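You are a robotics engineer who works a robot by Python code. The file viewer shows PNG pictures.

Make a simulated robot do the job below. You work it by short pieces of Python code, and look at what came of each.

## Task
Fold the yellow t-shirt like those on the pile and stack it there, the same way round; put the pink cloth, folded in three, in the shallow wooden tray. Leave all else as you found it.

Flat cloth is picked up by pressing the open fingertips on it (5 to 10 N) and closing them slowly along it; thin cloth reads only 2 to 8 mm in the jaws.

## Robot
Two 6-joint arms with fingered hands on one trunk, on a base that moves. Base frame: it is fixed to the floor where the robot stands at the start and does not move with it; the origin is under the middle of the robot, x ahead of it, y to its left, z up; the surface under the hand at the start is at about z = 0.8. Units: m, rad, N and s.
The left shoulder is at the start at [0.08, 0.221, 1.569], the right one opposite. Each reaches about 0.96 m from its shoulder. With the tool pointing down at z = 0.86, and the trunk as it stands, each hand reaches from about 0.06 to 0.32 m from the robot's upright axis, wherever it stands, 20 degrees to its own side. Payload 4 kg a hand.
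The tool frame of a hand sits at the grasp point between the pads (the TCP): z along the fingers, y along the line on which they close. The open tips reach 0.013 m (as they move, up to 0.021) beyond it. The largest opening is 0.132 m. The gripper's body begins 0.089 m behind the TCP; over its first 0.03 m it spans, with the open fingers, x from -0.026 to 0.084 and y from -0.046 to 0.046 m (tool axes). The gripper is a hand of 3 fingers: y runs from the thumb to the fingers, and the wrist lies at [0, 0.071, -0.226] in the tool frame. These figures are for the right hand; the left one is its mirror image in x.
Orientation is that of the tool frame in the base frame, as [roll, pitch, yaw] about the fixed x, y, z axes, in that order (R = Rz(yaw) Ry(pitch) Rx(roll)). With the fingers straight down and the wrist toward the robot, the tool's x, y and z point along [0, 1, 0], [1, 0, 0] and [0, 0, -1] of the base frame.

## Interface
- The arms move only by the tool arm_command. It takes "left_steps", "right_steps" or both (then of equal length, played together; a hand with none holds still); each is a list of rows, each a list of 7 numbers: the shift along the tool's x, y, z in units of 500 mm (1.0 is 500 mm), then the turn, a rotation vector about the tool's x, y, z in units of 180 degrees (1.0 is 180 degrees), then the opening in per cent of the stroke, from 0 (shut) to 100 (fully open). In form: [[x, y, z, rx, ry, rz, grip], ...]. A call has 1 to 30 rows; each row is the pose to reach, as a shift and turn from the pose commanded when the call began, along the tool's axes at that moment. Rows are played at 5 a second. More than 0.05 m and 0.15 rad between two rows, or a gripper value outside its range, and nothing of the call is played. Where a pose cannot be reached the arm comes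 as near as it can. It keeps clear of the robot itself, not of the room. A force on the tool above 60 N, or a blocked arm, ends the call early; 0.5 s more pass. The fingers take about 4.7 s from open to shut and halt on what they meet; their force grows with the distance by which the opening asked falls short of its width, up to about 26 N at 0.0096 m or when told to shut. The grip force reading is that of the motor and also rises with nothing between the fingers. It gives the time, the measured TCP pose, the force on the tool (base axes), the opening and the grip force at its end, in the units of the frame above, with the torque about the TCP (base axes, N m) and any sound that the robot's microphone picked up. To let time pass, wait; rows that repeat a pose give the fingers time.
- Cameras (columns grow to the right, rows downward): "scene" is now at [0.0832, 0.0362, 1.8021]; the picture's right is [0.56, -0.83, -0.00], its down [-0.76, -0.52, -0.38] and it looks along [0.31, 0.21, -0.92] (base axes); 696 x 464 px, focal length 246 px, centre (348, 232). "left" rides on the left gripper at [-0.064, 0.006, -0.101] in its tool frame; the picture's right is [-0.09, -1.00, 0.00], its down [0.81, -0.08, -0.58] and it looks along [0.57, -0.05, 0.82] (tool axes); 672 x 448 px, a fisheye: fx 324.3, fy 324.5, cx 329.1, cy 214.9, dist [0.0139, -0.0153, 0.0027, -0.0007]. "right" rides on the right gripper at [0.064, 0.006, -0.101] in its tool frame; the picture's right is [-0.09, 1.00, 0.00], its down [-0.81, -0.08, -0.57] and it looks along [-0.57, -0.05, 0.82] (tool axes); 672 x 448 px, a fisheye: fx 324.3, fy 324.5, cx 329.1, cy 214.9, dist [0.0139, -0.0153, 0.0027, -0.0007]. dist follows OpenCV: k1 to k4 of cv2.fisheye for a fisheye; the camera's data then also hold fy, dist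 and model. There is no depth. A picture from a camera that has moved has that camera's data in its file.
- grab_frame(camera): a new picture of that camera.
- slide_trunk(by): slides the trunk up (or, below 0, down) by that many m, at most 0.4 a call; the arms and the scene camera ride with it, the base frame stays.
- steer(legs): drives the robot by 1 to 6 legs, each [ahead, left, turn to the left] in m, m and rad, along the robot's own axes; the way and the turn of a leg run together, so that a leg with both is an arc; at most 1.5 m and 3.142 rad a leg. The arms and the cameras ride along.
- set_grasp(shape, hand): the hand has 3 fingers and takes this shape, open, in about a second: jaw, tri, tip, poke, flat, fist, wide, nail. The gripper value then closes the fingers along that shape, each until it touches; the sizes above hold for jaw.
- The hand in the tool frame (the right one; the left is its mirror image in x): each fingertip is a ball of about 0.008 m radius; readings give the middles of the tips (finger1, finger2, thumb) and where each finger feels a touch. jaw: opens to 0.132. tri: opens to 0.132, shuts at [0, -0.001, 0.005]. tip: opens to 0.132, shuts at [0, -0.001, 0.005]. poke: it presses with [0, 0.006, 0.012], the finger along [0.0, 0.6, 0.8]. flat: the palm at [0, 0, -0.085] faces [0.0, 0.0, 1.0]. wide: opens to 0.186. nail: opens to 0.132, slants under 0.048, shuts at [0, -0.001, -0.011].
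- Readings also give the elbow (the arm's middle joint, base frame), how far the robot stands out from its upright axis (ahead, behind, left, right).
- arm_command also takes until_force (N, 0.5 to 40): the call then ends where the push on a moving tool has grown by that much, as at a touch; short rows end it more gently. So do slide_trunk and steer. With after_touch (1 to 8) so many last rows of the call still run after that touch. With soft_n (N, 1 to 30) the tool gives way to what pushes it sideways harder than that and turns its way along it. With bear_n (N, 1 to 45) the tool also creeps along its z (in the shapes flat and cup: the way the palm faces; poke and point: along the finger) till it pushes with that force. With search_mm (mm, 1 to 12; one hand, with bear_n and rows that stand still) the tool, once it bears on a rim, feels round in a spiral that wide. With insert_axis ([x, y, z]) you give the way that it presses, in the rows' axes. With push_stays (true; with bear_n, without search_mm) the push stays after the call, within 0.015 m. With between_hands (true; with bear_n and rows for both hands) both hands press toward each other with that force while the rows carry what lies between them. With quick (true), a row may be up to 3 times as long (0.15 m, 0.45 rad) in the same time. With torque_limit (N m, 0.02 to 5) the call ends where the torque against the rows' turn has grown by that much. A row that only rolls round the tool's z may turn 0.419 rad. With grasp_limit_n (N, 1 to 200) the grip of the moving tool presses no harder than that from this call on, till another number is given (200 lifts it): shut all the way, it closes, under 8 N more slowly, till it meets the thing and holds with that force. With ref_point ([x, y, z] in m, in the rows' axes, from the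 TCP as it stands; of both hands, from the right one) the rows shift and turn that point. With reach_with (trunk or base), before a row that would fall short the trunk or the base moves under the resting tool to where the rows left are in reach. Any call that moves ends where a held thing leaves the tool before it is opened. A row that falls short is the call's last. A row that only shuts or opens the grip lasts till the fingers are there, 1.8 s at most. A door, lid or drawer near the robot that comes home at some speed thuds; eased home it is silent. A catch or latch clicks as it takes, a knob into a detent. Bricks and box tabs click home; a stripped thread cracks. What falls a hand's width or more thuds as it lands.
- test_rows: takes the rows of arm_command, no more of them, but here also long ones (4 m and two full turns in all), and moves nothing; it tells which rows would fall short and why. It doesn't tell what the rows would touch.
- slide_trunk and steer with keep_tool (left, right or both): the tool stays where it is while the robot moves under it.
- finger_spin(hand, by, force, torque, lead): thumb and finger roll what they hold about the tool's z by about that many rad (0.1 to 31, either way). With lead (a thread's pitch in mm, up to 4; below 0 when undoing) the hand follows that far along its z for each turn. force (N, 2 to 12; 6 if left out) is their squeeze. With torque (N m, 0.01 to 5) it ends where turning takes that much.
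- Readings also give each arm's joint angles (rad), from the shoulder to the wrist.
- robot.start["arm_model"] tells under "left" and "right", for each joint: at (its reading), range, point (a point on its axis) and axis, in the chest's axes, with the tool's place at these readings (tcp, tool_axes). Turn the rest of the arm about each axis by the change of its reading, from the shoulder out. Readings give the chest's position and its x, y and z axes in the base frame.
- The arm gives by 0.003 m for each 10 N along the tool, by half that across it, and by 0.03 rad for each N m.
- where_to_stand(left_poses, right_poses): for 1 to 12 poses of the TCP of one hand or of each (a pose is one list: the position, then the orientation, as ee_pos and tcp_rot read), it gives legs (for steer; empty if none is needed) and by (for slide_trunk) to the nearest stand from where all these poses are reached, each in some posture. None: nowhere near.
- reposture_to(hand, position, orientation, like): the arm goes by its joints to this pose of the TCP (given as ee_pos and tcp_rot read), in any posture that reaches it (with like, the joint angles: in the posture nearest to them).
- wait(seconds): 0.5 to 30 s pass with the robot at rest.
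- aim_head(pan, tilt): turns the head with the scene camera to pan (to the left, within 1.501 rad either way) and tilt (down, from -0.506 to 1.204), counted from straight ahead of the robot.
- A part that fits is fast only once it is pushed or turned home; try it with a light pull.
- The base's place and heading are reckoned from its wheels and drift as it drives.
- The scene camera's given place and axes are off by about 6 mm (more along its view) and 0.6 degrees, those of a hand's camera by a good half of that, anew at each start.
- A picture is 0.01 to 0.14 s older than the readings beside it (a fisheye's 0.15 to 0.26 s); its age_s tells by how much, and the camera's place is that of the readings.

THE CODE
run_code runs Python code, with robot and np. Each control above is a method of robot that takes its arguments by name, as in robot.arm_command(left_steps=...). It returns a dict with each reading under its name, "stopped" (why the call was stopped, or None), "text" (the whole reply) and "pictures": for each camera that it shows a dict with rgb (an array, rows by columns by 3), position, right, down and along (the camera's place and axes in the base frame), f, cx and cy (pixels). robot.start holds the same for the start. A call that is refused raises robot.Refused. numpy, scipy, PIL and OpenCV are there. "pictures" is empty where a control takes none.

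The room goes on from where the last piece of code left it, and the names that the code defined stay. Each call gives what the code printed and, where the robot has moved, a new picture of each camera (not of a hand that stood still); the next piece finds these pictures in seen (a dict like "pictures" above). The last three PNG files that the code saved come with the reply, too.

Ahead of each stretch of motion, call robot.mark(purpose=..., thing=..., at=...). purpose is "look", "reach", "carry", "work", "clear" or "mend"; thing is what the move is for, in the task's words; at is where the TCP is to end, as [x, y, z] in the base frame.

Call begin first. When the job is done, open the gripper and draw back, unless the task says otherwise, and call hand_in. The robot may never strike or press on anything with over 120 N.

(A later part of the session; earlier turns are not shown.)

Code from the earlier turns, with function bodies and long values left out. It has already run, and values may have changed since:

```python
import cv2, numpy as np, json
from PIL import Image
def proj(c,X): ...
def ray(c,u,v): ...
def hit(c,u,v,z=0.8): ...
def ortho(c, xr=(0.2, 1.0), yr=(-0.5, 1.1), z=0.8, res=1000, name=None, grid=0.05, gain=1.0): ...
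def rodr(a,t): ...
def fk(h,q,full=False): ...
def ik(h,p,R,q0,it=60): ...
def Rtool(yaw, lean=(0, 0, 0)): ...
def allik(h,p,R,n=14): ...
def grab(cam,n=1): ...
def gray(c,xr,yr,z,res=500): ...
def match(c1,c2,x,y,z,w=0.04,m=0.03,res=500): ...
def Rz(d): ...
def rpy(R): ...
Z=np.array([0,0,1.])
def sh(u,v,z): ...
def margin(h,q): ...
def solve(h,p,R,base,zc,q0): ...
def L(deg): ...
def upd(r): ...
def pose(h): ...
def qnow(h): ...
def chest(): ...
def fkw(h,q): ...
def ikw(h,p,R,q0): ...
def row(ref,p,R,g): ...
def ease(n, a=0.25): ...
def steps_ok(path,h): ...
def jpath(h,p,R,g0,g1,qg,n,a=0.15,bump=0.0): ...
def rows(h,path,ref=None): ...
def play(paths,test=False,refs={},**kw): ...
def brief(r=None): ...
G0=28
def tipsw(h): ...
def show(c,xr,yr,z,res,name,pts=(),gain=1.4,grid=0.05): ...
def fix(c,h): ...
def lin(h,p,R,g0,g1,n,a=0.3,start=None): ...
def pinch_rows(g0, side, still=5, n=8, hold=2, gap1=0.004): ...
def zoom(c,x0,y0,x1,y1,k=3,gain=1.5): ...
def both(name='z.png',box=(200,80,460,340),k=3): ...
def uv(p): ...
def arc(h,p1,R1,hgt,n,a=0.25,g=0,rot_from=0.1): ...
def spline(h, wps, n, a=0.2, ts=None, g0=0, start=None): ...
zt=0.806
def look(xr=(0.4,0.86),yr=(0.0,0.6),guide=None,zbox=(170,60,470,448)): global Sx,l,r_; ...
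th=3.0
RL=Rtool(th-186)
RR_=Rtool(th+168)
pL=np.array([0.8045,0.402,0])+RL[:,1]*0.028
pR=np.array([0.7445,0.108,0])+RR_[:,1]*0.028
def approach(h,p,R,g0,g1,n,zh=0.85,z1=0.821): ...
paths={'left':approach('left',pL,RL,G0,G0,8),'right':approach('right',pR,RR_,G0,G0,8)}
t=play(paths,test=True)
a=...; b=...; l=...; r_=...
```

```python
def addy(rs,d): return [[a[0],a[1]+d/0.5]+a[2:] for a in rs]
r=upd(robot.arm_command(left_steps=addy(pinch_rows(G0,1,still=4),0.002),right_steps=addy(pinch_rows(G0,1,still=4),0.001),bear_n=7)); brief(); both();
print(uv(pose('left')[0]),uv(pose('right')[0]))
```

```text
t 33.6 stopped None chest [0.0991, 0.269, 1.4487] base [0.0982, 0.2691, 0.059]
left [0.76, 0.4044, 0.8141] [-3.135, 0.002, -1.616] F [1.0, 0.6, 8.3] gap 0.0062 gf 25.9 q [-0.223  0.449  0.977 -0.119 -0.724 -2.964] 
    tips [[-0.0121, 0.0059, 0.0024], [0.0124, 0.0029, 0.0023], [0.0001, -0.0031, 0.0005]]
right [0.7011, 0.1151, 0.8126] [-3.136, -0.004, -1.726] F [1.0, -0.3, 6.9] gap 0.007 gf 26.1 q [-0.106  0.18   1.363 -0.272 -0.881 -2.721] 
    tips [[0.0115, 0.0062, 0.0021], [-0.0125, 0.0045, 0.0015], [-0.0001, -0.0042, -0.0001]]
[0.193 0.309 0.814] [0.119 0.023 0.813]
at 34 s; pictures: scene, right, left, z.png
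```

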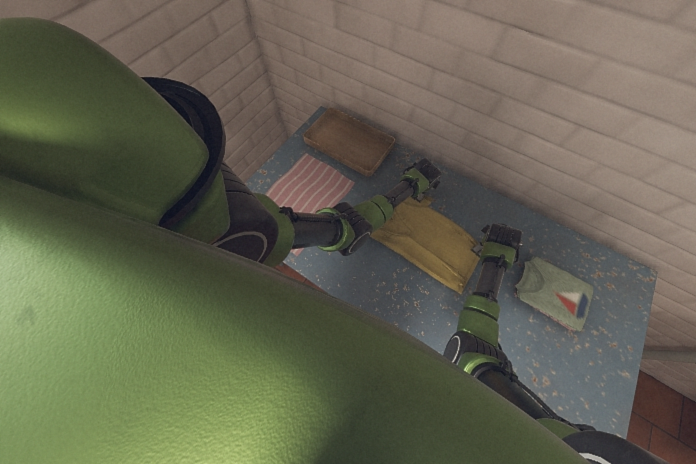

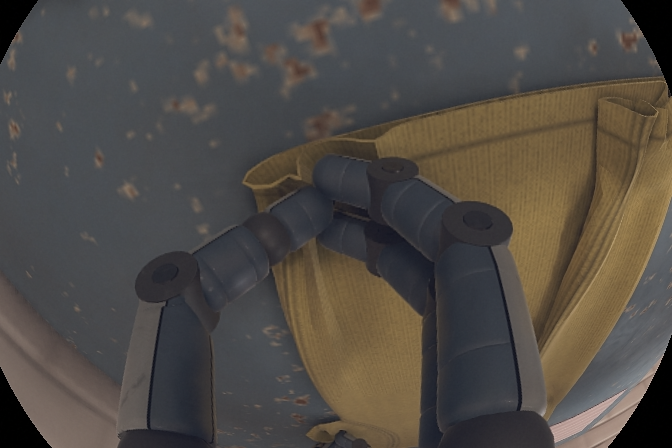

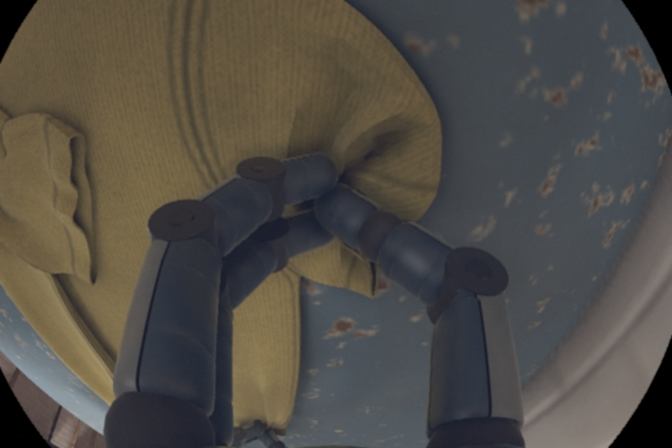

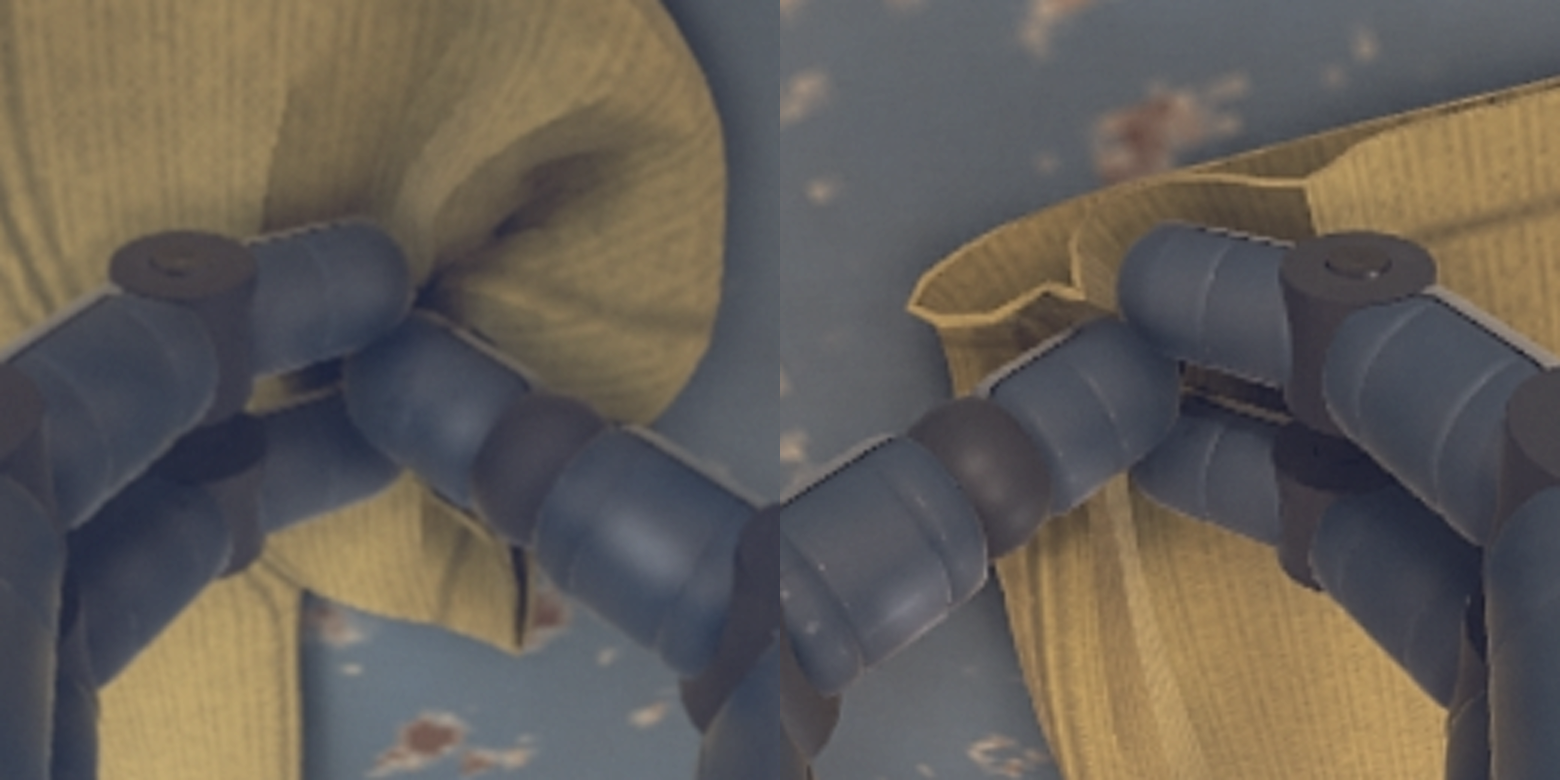

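```python
H=0.096; vl=0.309; vr=0.023
paths={'left':spline('left',[(sh(H+0.093,vl,zt+0.058),Rtool(th-184,L(-3)),0),(sh(H+0.055,vl,zt+0.098),Rtool(th-180,L(-8)),0),(sh(H,vl,zt+0.112),Rtool(th-174,L(-14)),0),(sh(H-0.055,vl,zt+0.097),Rtool(th-168,L(-20)),0),(sh(H-0.095,vl,zt+0.058),Rtool(th-162,L(-26)),0)],16),
       'right':spline('right',[(sh(H+0.025,vr,zt+0.027),Rtool(th+169,L(-3)),0),(sh(H+0.017,vr,zt+0.038),Rtool(th+171,L(-8)),0),(sh(H+0.002,vr,zt+0.041),Rtool(th+173,L(-14)),0),(sh(H-0.014,vr,zt+0.038),Rtool(th+175,L(-20)),0),(sh(H-0.028,vr,zt+0.031),Rtool(th+177,L(-26)),0)],16)}
print([steps_ok(paths[h],h) for h in paths]); t=play(paths,test=True); print(t)
if t.startswith('every'):
    robot.mark(purpose='work',thing='yellow t-shirt',at=list(paths['left'][-1][0]))
    r=play(paths); brief(); look()
```

```text
[(np.float64(0.02267737591063292), 0.05783681531782226), (np.float64(0.007370603617963489), 0.04311690202223125)]
every row is in reach
left fingertips at the last pose, as now bent (base frame): [[0.56, 0.405, 0.853], [0.569, 0.384, 0.859], [0.569, 0.397, 0.862]]
right fingertips at the last pose, as now bent (base frame): [[0.645, 0.101, 0.829], [0.645, 0.125, 0.83], [0.653, 0.113, 0.836]]
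t 37.3 stopped None chest [0.0983, 0.2691, 1.4487] base [0.0982, 0.2691, 0.059]
left [0.5673, 0.3957, 0.8602] [-2.71, -0.133, -1.238] F [-0.7, 1.4, 1.3] gap 0.0031 gf 26.3 q [-0.543 -0.272  1.829 -0.984 -0.84  -1.829] 
    tips [[-0.0122, 0.0057, 0.004], [0.0124, 0.0029, 0.0023], [-0.0006, -0.0002, -0.001]]
right [0.6489, 0.1126, 0.8336] [-2.695, 0.025, -1.567] F [-1.1, -0.6, 0.5] gap 0.0039 gf 26.1 q [-0.122 -0.195  1.682 -0.424 -0.375 -2.649] 
    tips [[0.0114, 0.0021, 0.0013], [-0.0121, 0.0027, 0.0014], [0.0004, -0.0002, -0.0015]]
at 37 s; pictures: scene, right, left, z.png, o1.png, o2.png
```

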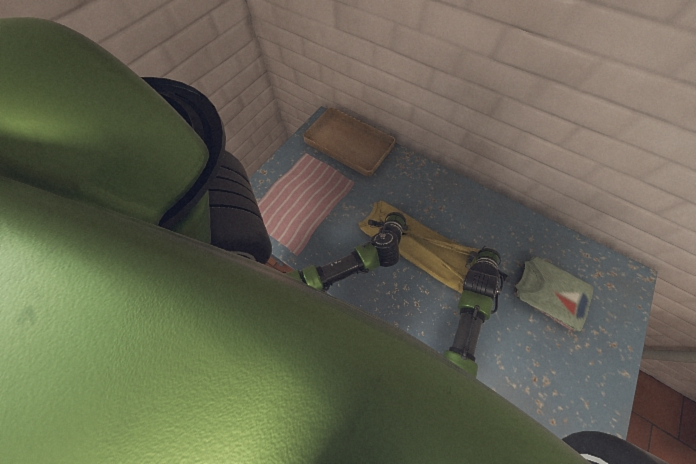

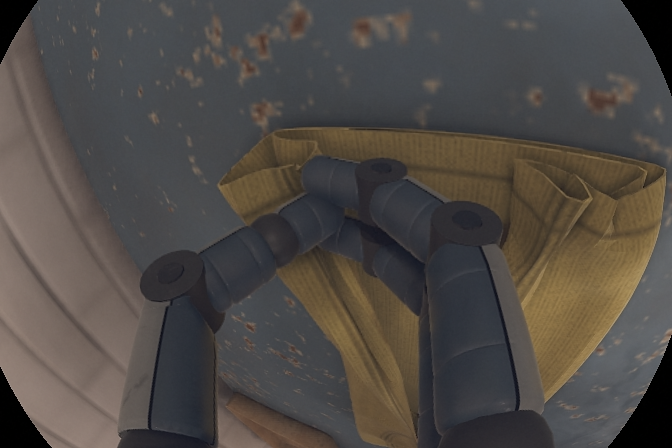

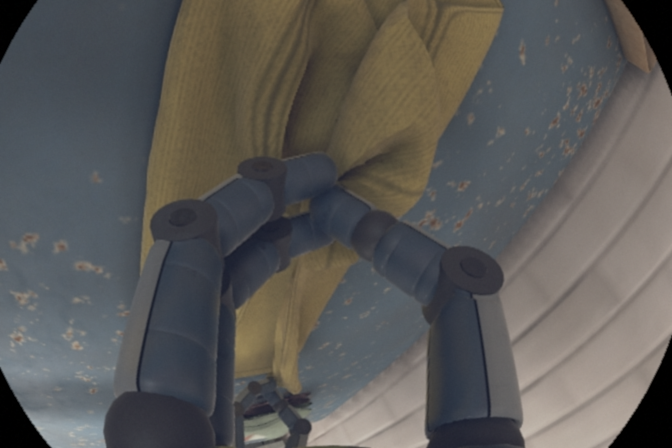

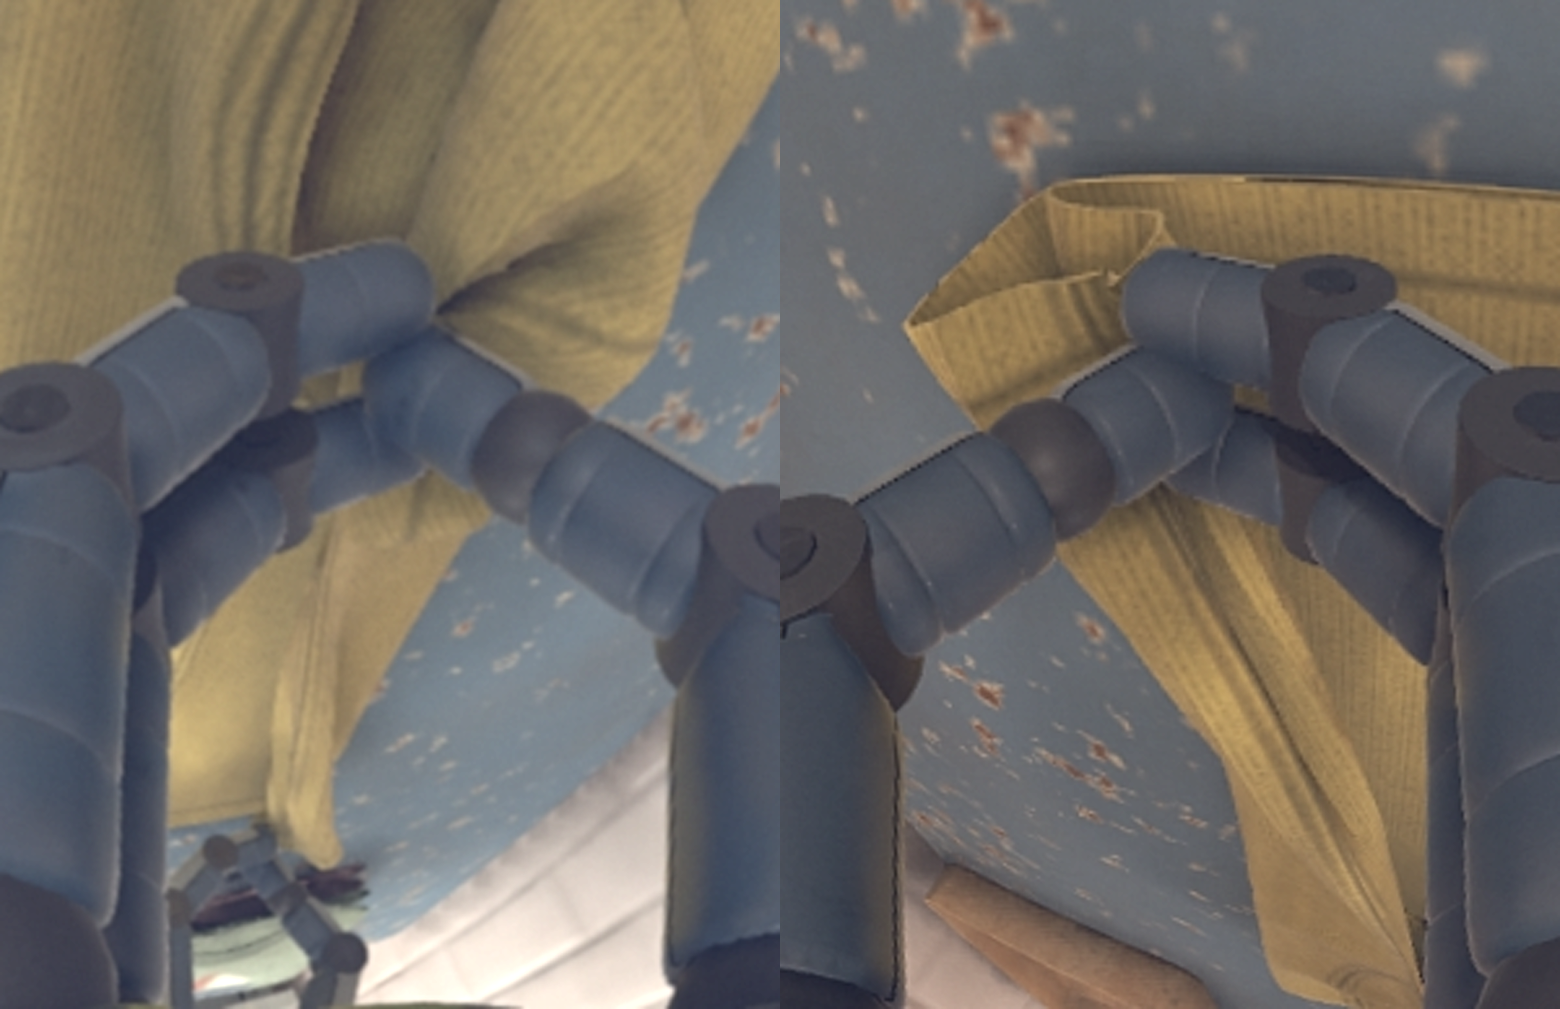

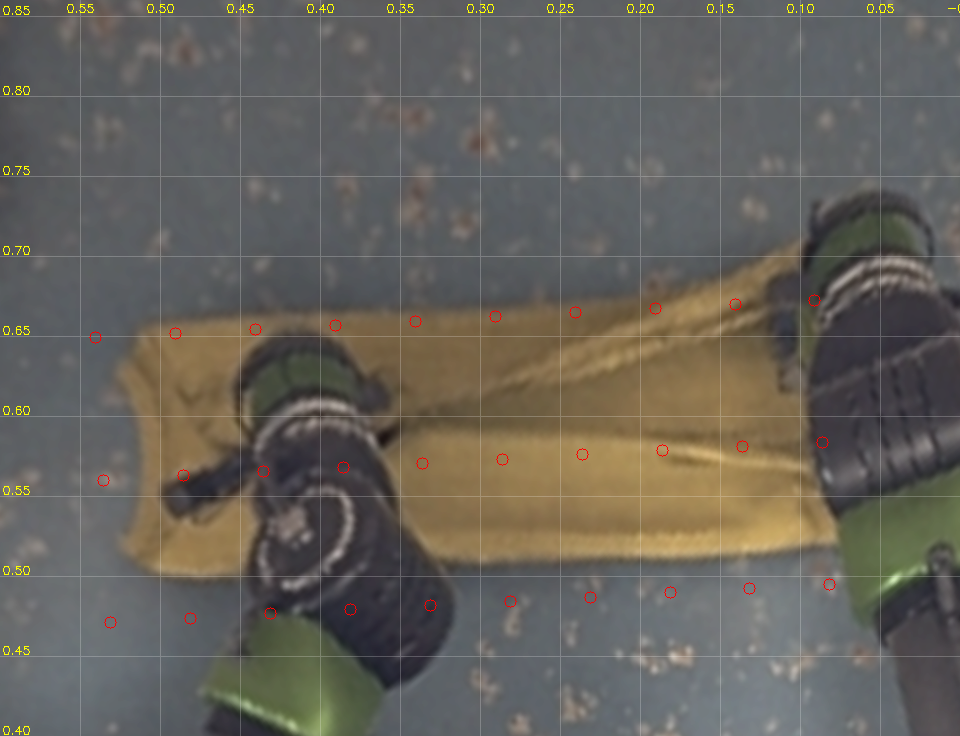

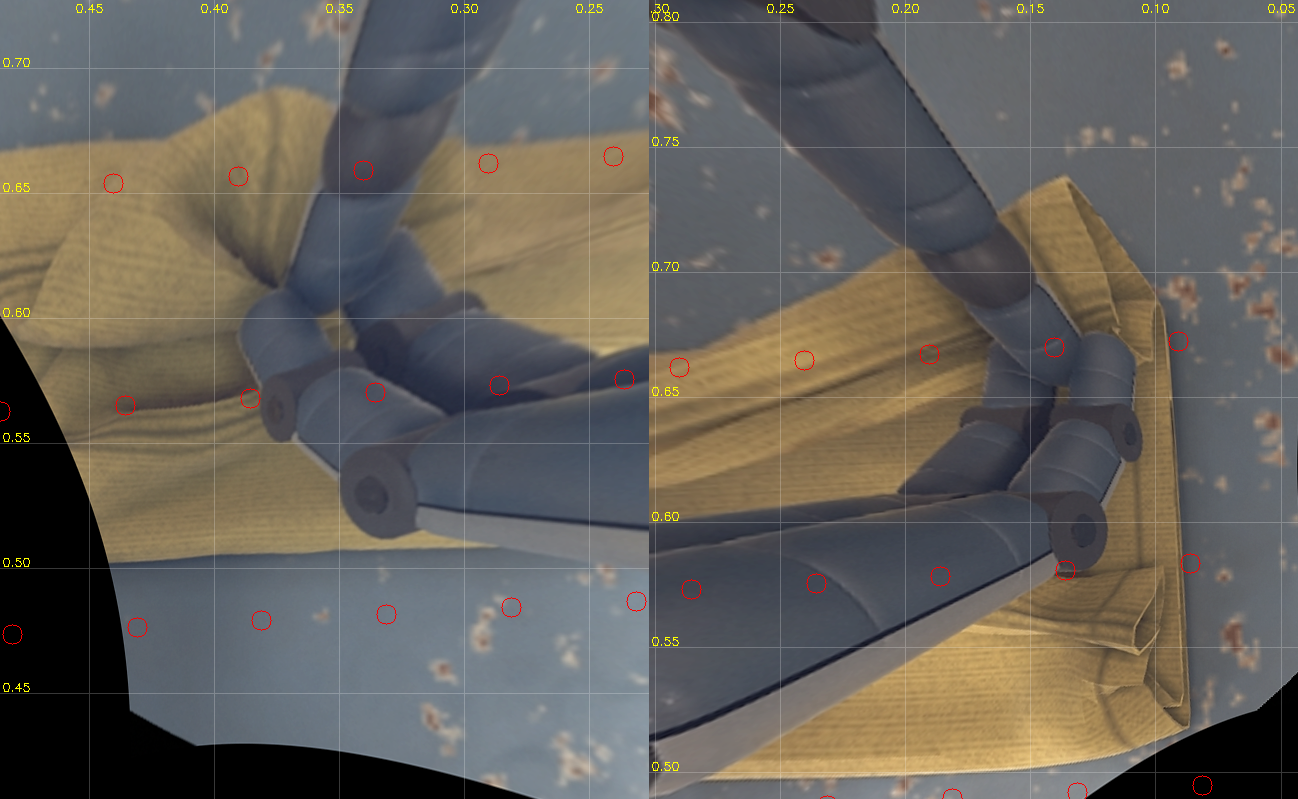

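```python
paths={'left':spline('left',[(sh(-0.014,vl,0.845),Rtool(th-162,L(-22)),0),(sh(-0.026,vl,0.835),Rtool(th-162,L(-12)),7),(sh(-0.05,vl,0.831),Rtool(th-162,L(0)),13),(sh(-0.075,vl,0.836),Rtool(th-162,L(6)),18),(sh(-0.085,vl+0.02,0.895),Rtool(th-158),G0)],14,a=0.12),
       'right':spline('right',[(sh(0.056,vr,0.827),Rtool(th+176,L(-20)),0),(sh(0.047,vr,0.824),Rtool(th+175,L(-10)),7),(sh(0.030,vr,0.823),Rtool(th+173,L(2)),13),(sh(0.011,vr,0.832),Rtool(th+172,L(8)),18),(sh(-0.005,vr+0.01,0.895),Rtool(th+168),G0)],14,a=0.12)}
print([steps_ok(paths[h],h) for h in paths]); t=play(paths,test=True); print(t)
if t.startswith('every'):
    robot.mark(purpose='work',thing='yellow t-shirt',at=list(paths['left'][-1][0]))
    r=play(paths); brief(); look(zbox=(100,0,572,448))
```

```text
[(np.float64(0.02561634460258102), 0.08499980123349006), (np.float64(0.02635532342658705), 0.08616800767652512)]
every row is in reach
left fingertips at the last pose, as now bent (base frame): [[0.471, 0.419, 0.89], [0.484, 0.398, 0.893], [0.482, 0.411, 0.896]]
right fingertips at the last pose, as now bent (base frame): [[0.573, 0.107, 0.893], [0.576, 0.131, 0.893], [0.577, 0.119, 0.897]]
t 40.8 stopped None chest [0.0987, 0.2692, 1.4487] base [0.0982, 0.269, 0.059]
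left [0.4816, 0.411, 0.8942] [3.14, -0.007, -1.133] F [0.2, 0.6, 0.0] gap 0.0363 gf 0.0 q [-0.476 -0.276  2.082 -0.518 -1.333 -2.283] 
    tips [[-0.012, 0.0252, 0.0053], [0.0122, 0.0259, 0.0049], [0.0004, -0.0279, 0.004]]
right [0.5771, 0.1186, 0.8953] [-3.14, 0.002, -1.733] F [-0.6, -0.8, 0.5] gap 0.0359 gf 0.0 q [-0.178 -0.143  1.969 -0.274 -1.176 -2.721] 
    tips [[0.012, 0.0262, 0.006], [-0.0117, 0.026, 0.0054], [-0.0006, -0.0275, 0.0038]]
at 41 s; pictures: scene, right, left, o1.png, o2.png
```

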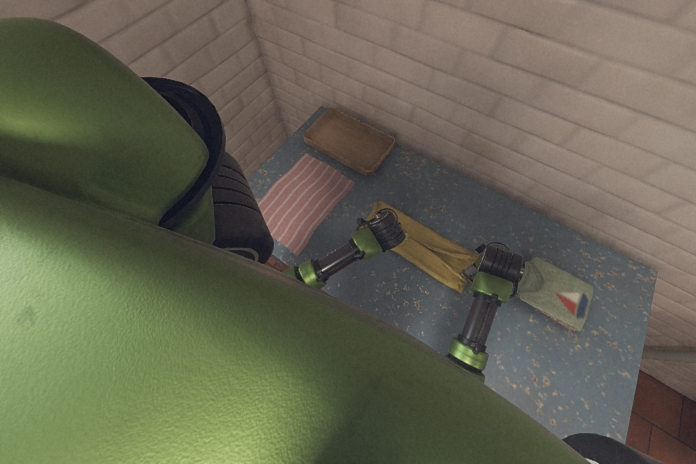

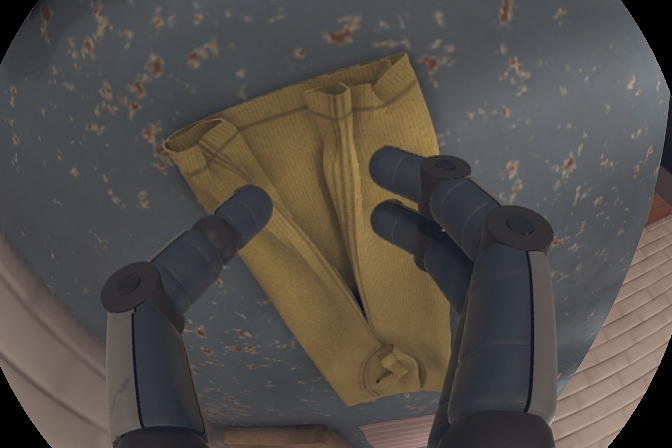

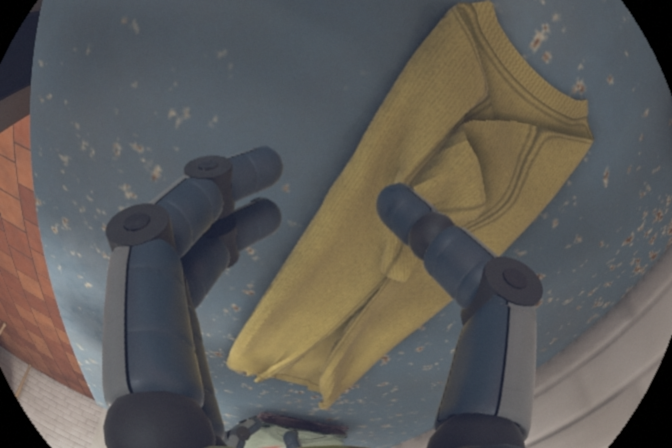

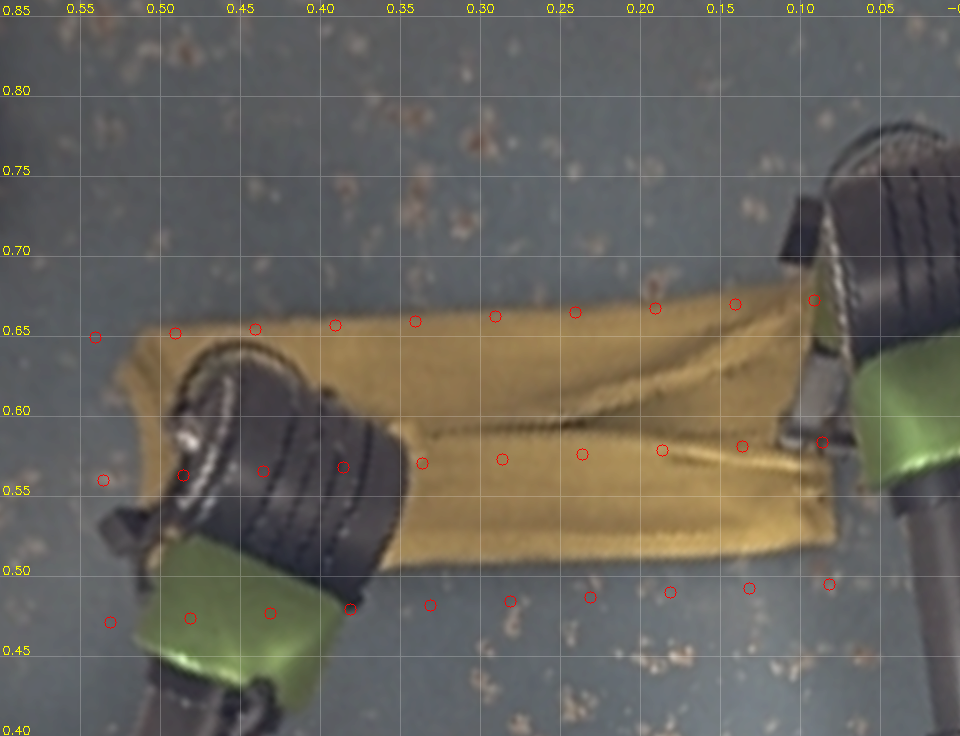

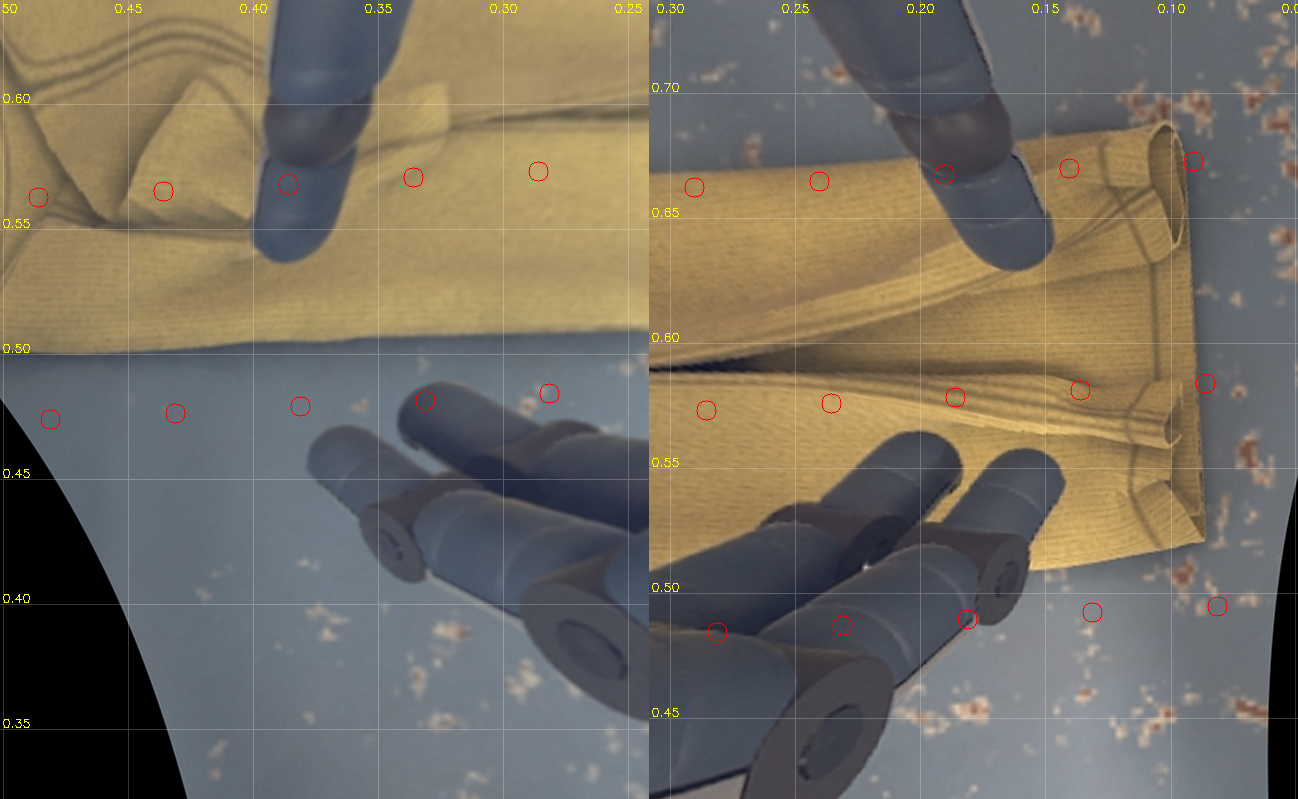

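```python
Image.fromarray(zoom(l,300,0,620,320,3.4)).save('z.png')
Image.fromarray(zoom(r_,300,300,470,430,6)).save('o1.png')
show(fix(l,'left'),(0.46,0.70),(0.2,0.58),0.805,3600,'o2.png',grid=0.02);
```

```text
at 41 s; pictures: z.png, o1.png, o2.png
```

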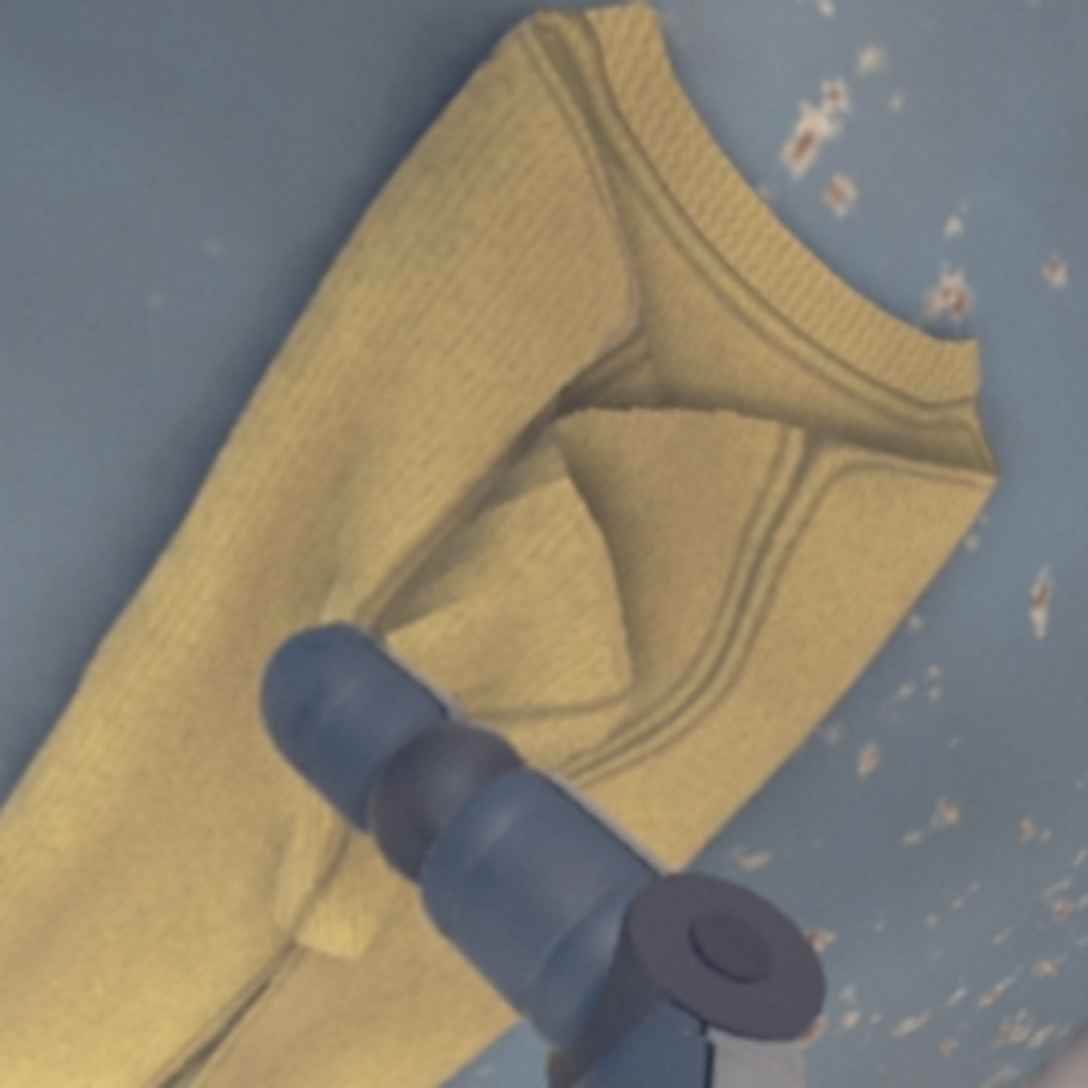

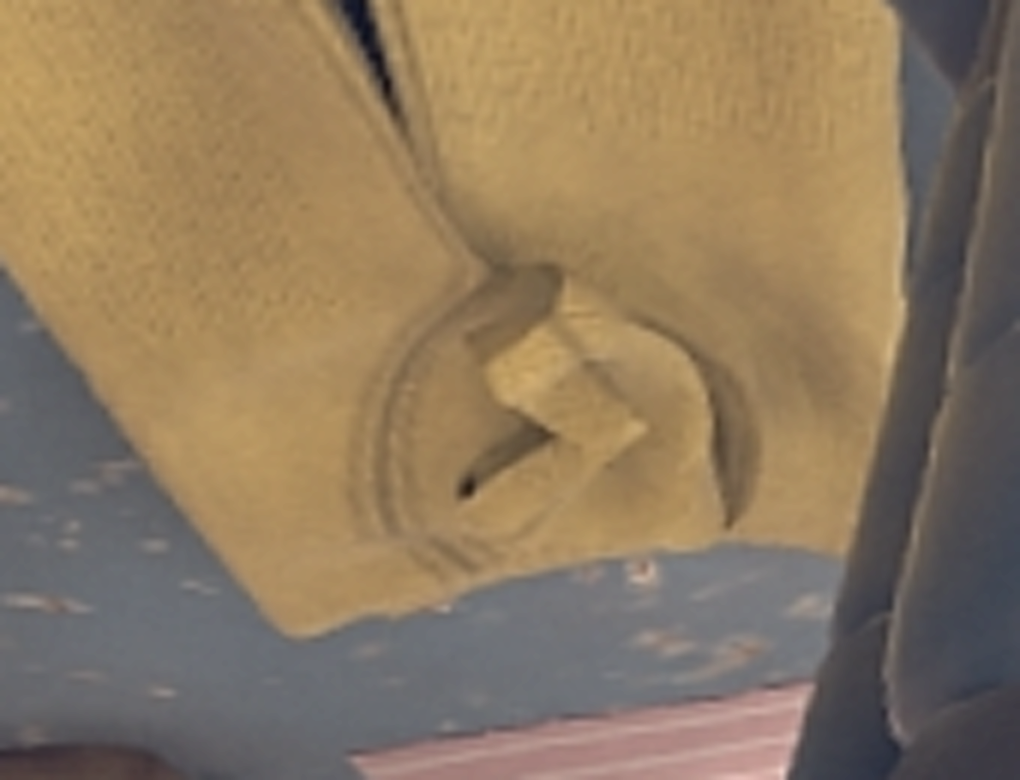

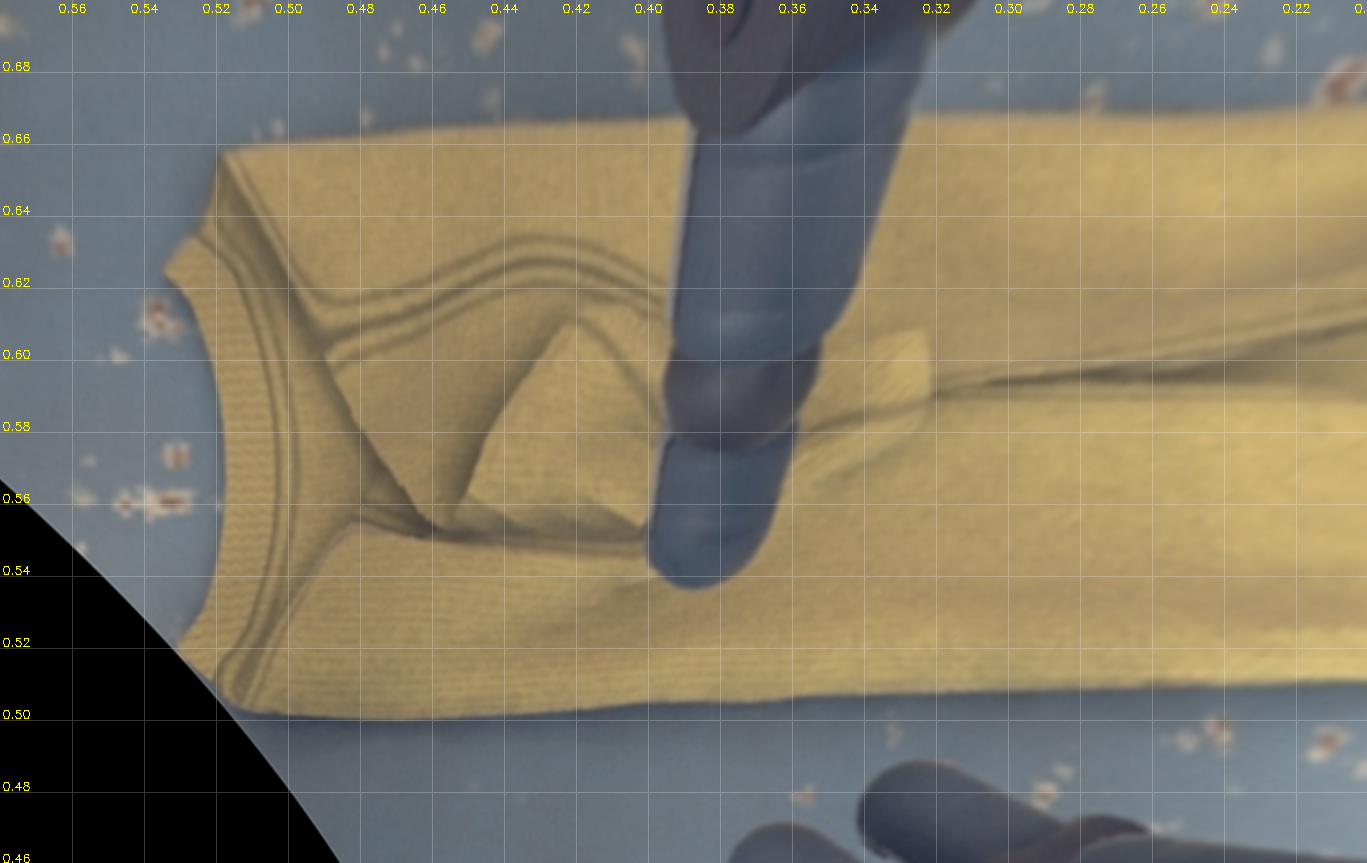

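```python
def tri(obs):
    A=np.zeros((3,3)); b=np.zeros(3)
    for c,u,v in obs:
        d=ray(c,u,v); M=np.eye(3)-np.outer(d,d); A+=M; b+=M@np.array(c['position'])
    X=np.linalg.solve(A,b); return X,[np.round(proj(c,X)-[u,v],1).tolist() for c,u,v in obs]
lf,rf=fix(l,'left'),fix(r_,'right')
print('A tip',tri([(lf,485,206),(rf,377,382.5)]))
print('B tip',tri([(lf,406,279),(rf,394,345)]))
print('far shoulder',tri([(lf,593,140),(rf,349,406)]))
print('far hem corner',tri([(lf,326,409),(rf,165,143)]))
print('near hem corner',tri([(lf,228,365),(rf,407,53)]))
Image.fromarray(zoom(r_,140,30,470,260,4)).save('z.png')
Image.fromarray(zoom(l,200,300,400,448,6)).save('o1.png')
```

```text
A tip (array([0.595, 0.424, 0.825]), [[-0.7, -0.4], [-0.3, 0.4]])
B tip (array([0.575, 0.346, 0.829]), [[-12.3, -6.5], [-7.5, 7.1]])
far shoulder (array([0.648, 0.516, 0.815]), [[0.9, 0.6], [0.3, -0.4]])
far hem corner (array([0.665, 0.092, 0.834]), [[0.8, 0.6], [1.7, -1.4]])
near hem corner (array([0.522, 0.087, 0.806]), [[-1.3, -0.1], [-2.6, 1.1]])
at 41 s; pictures: z.png, o1.png
```

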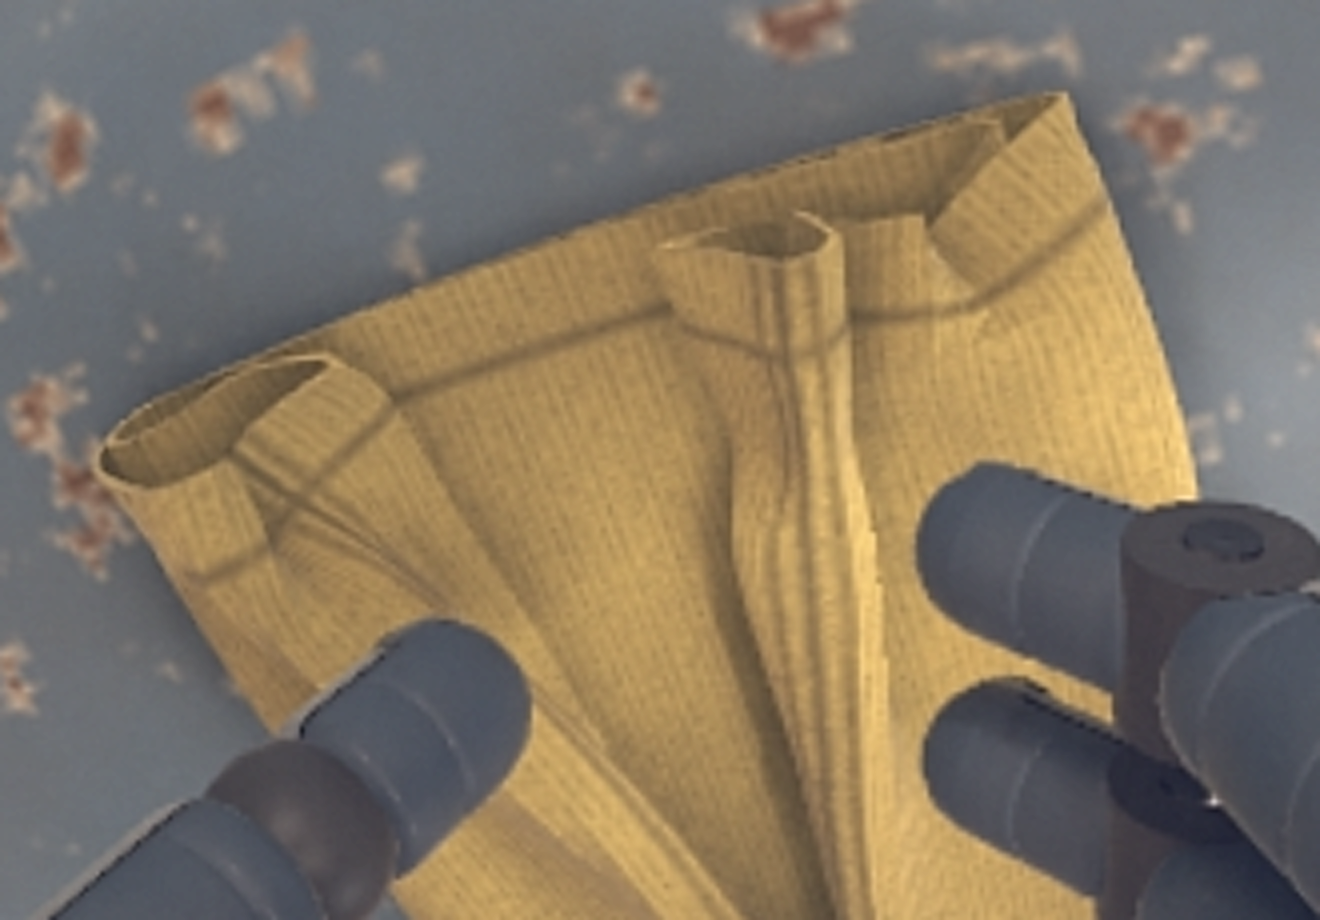

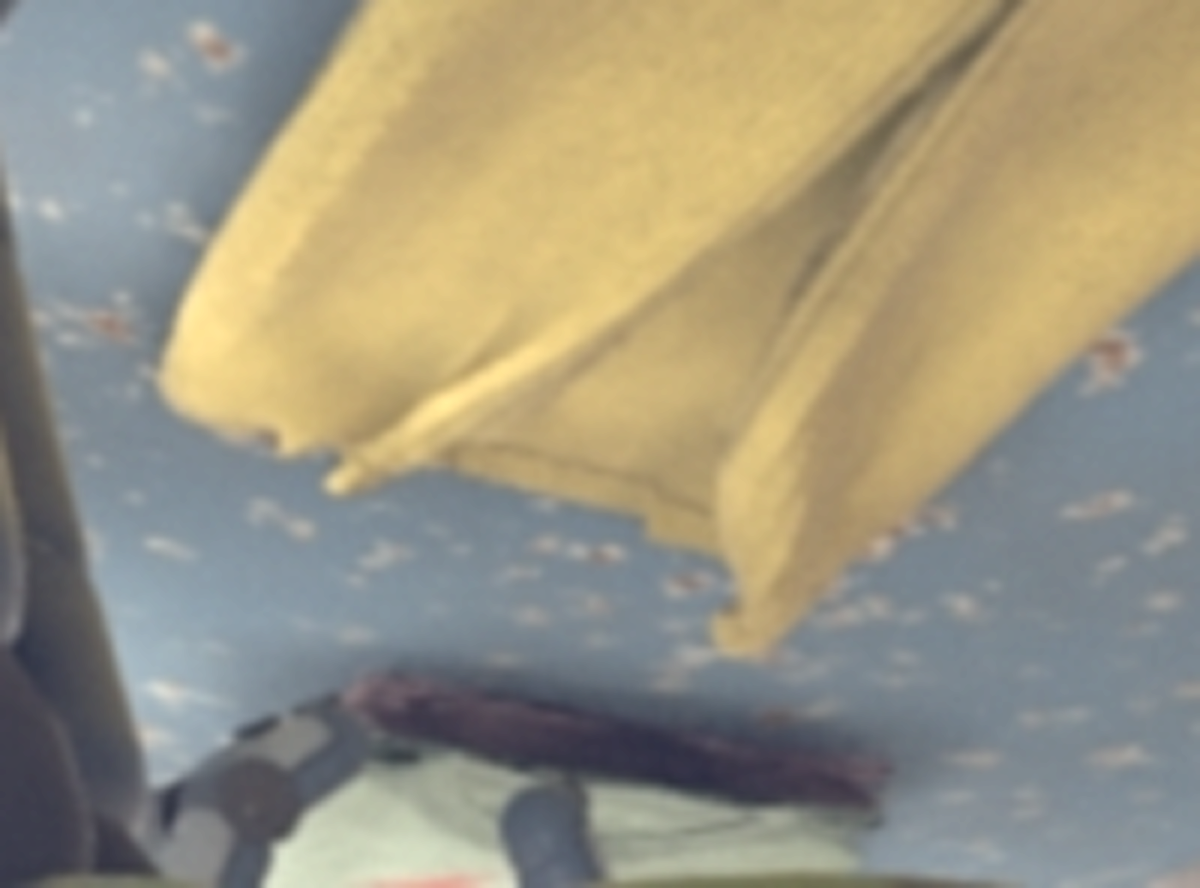

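```python
RL=Rtool(th-178); RR_=Rtool(th+174)
pL=np.array([0.610,0.419,0]); pR=np.array([0.5875,0.245,0])
paths={'left':spline('left',[(pL+Z*0.868+[-0.012,0,0],RL,21),(pL+Z*0.829,RL,21)],10,ts=[0.65,1],g0=G0),
       'right':spline('right',[(pR+Z*0.868+[0,-0.012,0],RR_,52),(pR+Z*0.823,RR_,52)],10,ts=[0.65,1],g0=G0)}
def spread_rows(g0,g1,dy,n,still=4):
    return [[0,0,0,0,0,0,g0]]*still+[[0,dy*k/n/0.5,0,0,0,0,g0+(g1-g0)*k/n] for k in range(1,n+1)]
print([steps_ok(paths[h],h) for h in paths]); t=play(paths,test=True); print(t)
if t.startswith('every'):
    robot.mark(purpose='reach',thing='yellow t-shirt',at=list(pL+Z*0.825))
    r=play(paths); brief()
```

```text
[(np.float64(0.026968131105289405), 0.06742250798915324), (np.float64(0.026515837313744822), 0.021129828409872323)]
every row is in reach
left fingertips at the last pose, as now bent (base frame): [[0.583, 0.428, 0.825], [0.585, 0.404, 0.825], [0.638, 0.421, 0.826]]
right fingertips at the last pose, as now bent (base frame): [[0.56, 0.234, 0.817], [0.561, 0.258, 0.818], [0.614, 0.244, 0.819]]
t 43.4 stopped None chest [0.0991, 0.2695, 1.4487] base [0.0982, 0.2691, 0.059]
left [0.6098, 0.4185, 0.8297] [-3.14, 0.002, -1.487] F [-0.1, -0.7, 0.4] gap 0.0296 gf 0.1 q [-0.278  0.003  1.627 -0.237 -0.963 -2.773] 
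    tips [[-0.0123, 0.022, 0.0056], [0.012, 0.0218, 0.0047], [0.0001, -0.0236, 0.0039]]
right [0.5863, 0.2455, 0.8227] [3.142, -0.007, -1.621] F [0.0, -0.2, 2.0] gap 0.0683 gf 0.1 q [-0.487 -0.005  1.614 -0.438 -1.047 -2.435] 
    tips [[0.0119, 0.0422, 0.0064], [-0.0121, 0.0422, 0.0057], [0.0006, -0.043, 0.0041]]
at 44 s; pictures: scene, right, left
```

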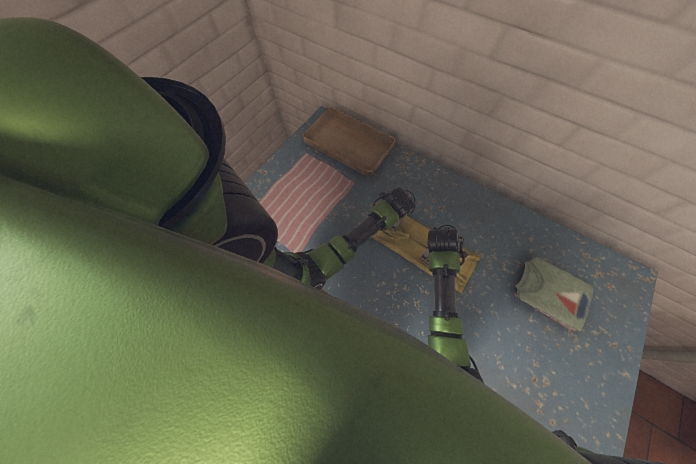

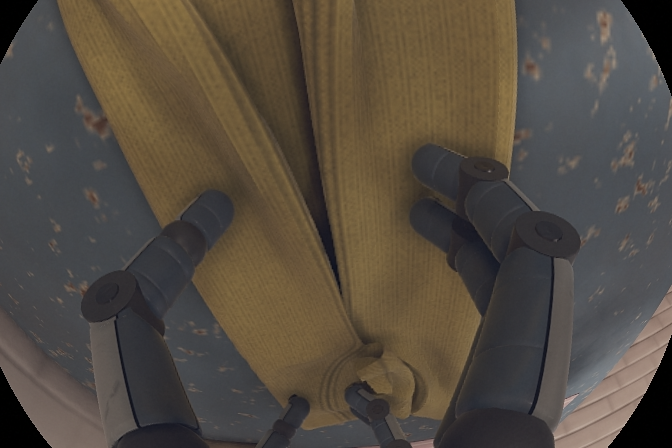

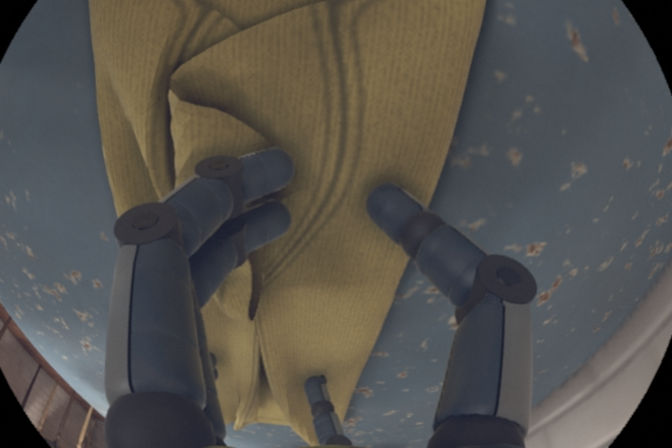

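```python
robot.mark(purpose='work',thing='yellow t-shirt',at=[0.577,0.417,0.823])
r=upd(robot.arm_command(left_steps=spread_rows(21,88,0.032,16,3),right_steps=spread_rows(52,81,0.0,16,3),bear_n=3)); brief()
look(zbox=(100,0,572,448))
```

```text
t 48.4 stopped None chest [0.0988, 0.2695, 1.4487] base [0.0982, 0.269, 0.059]
left [0.5773, 0.4159, 0.8219] [-3.142, 0.002, -1.485] F [0.4, -0.1, 1.3] gap 0.1186 gf 0.1 q [-0.304 -0.077  1.689 -0.26  -0.956 -2.735] 
    tips [[-0.0121, 0.0689, 0.0044], [0.012, 0.0691, 0.0051], [-0.0011, -0.0666, 0.004]]
right [0.5863, 0.245, 0.8179] [3.142, -0.007, -1.621] F [-0.8, -0.3, 1.4] gap 0.108 gf 0.1 q [-0.485 -0.003  1.599 -0.438 -1.035 -2.431] 
    tips [[0.0121, 0.0616, 0.0045], [-0.0123, 0.0617, 0.0051], [-0.0002, -0.0637, 0.0044]]
at 52 s; pictures: scene, right, left, o1.png, o2.png
```

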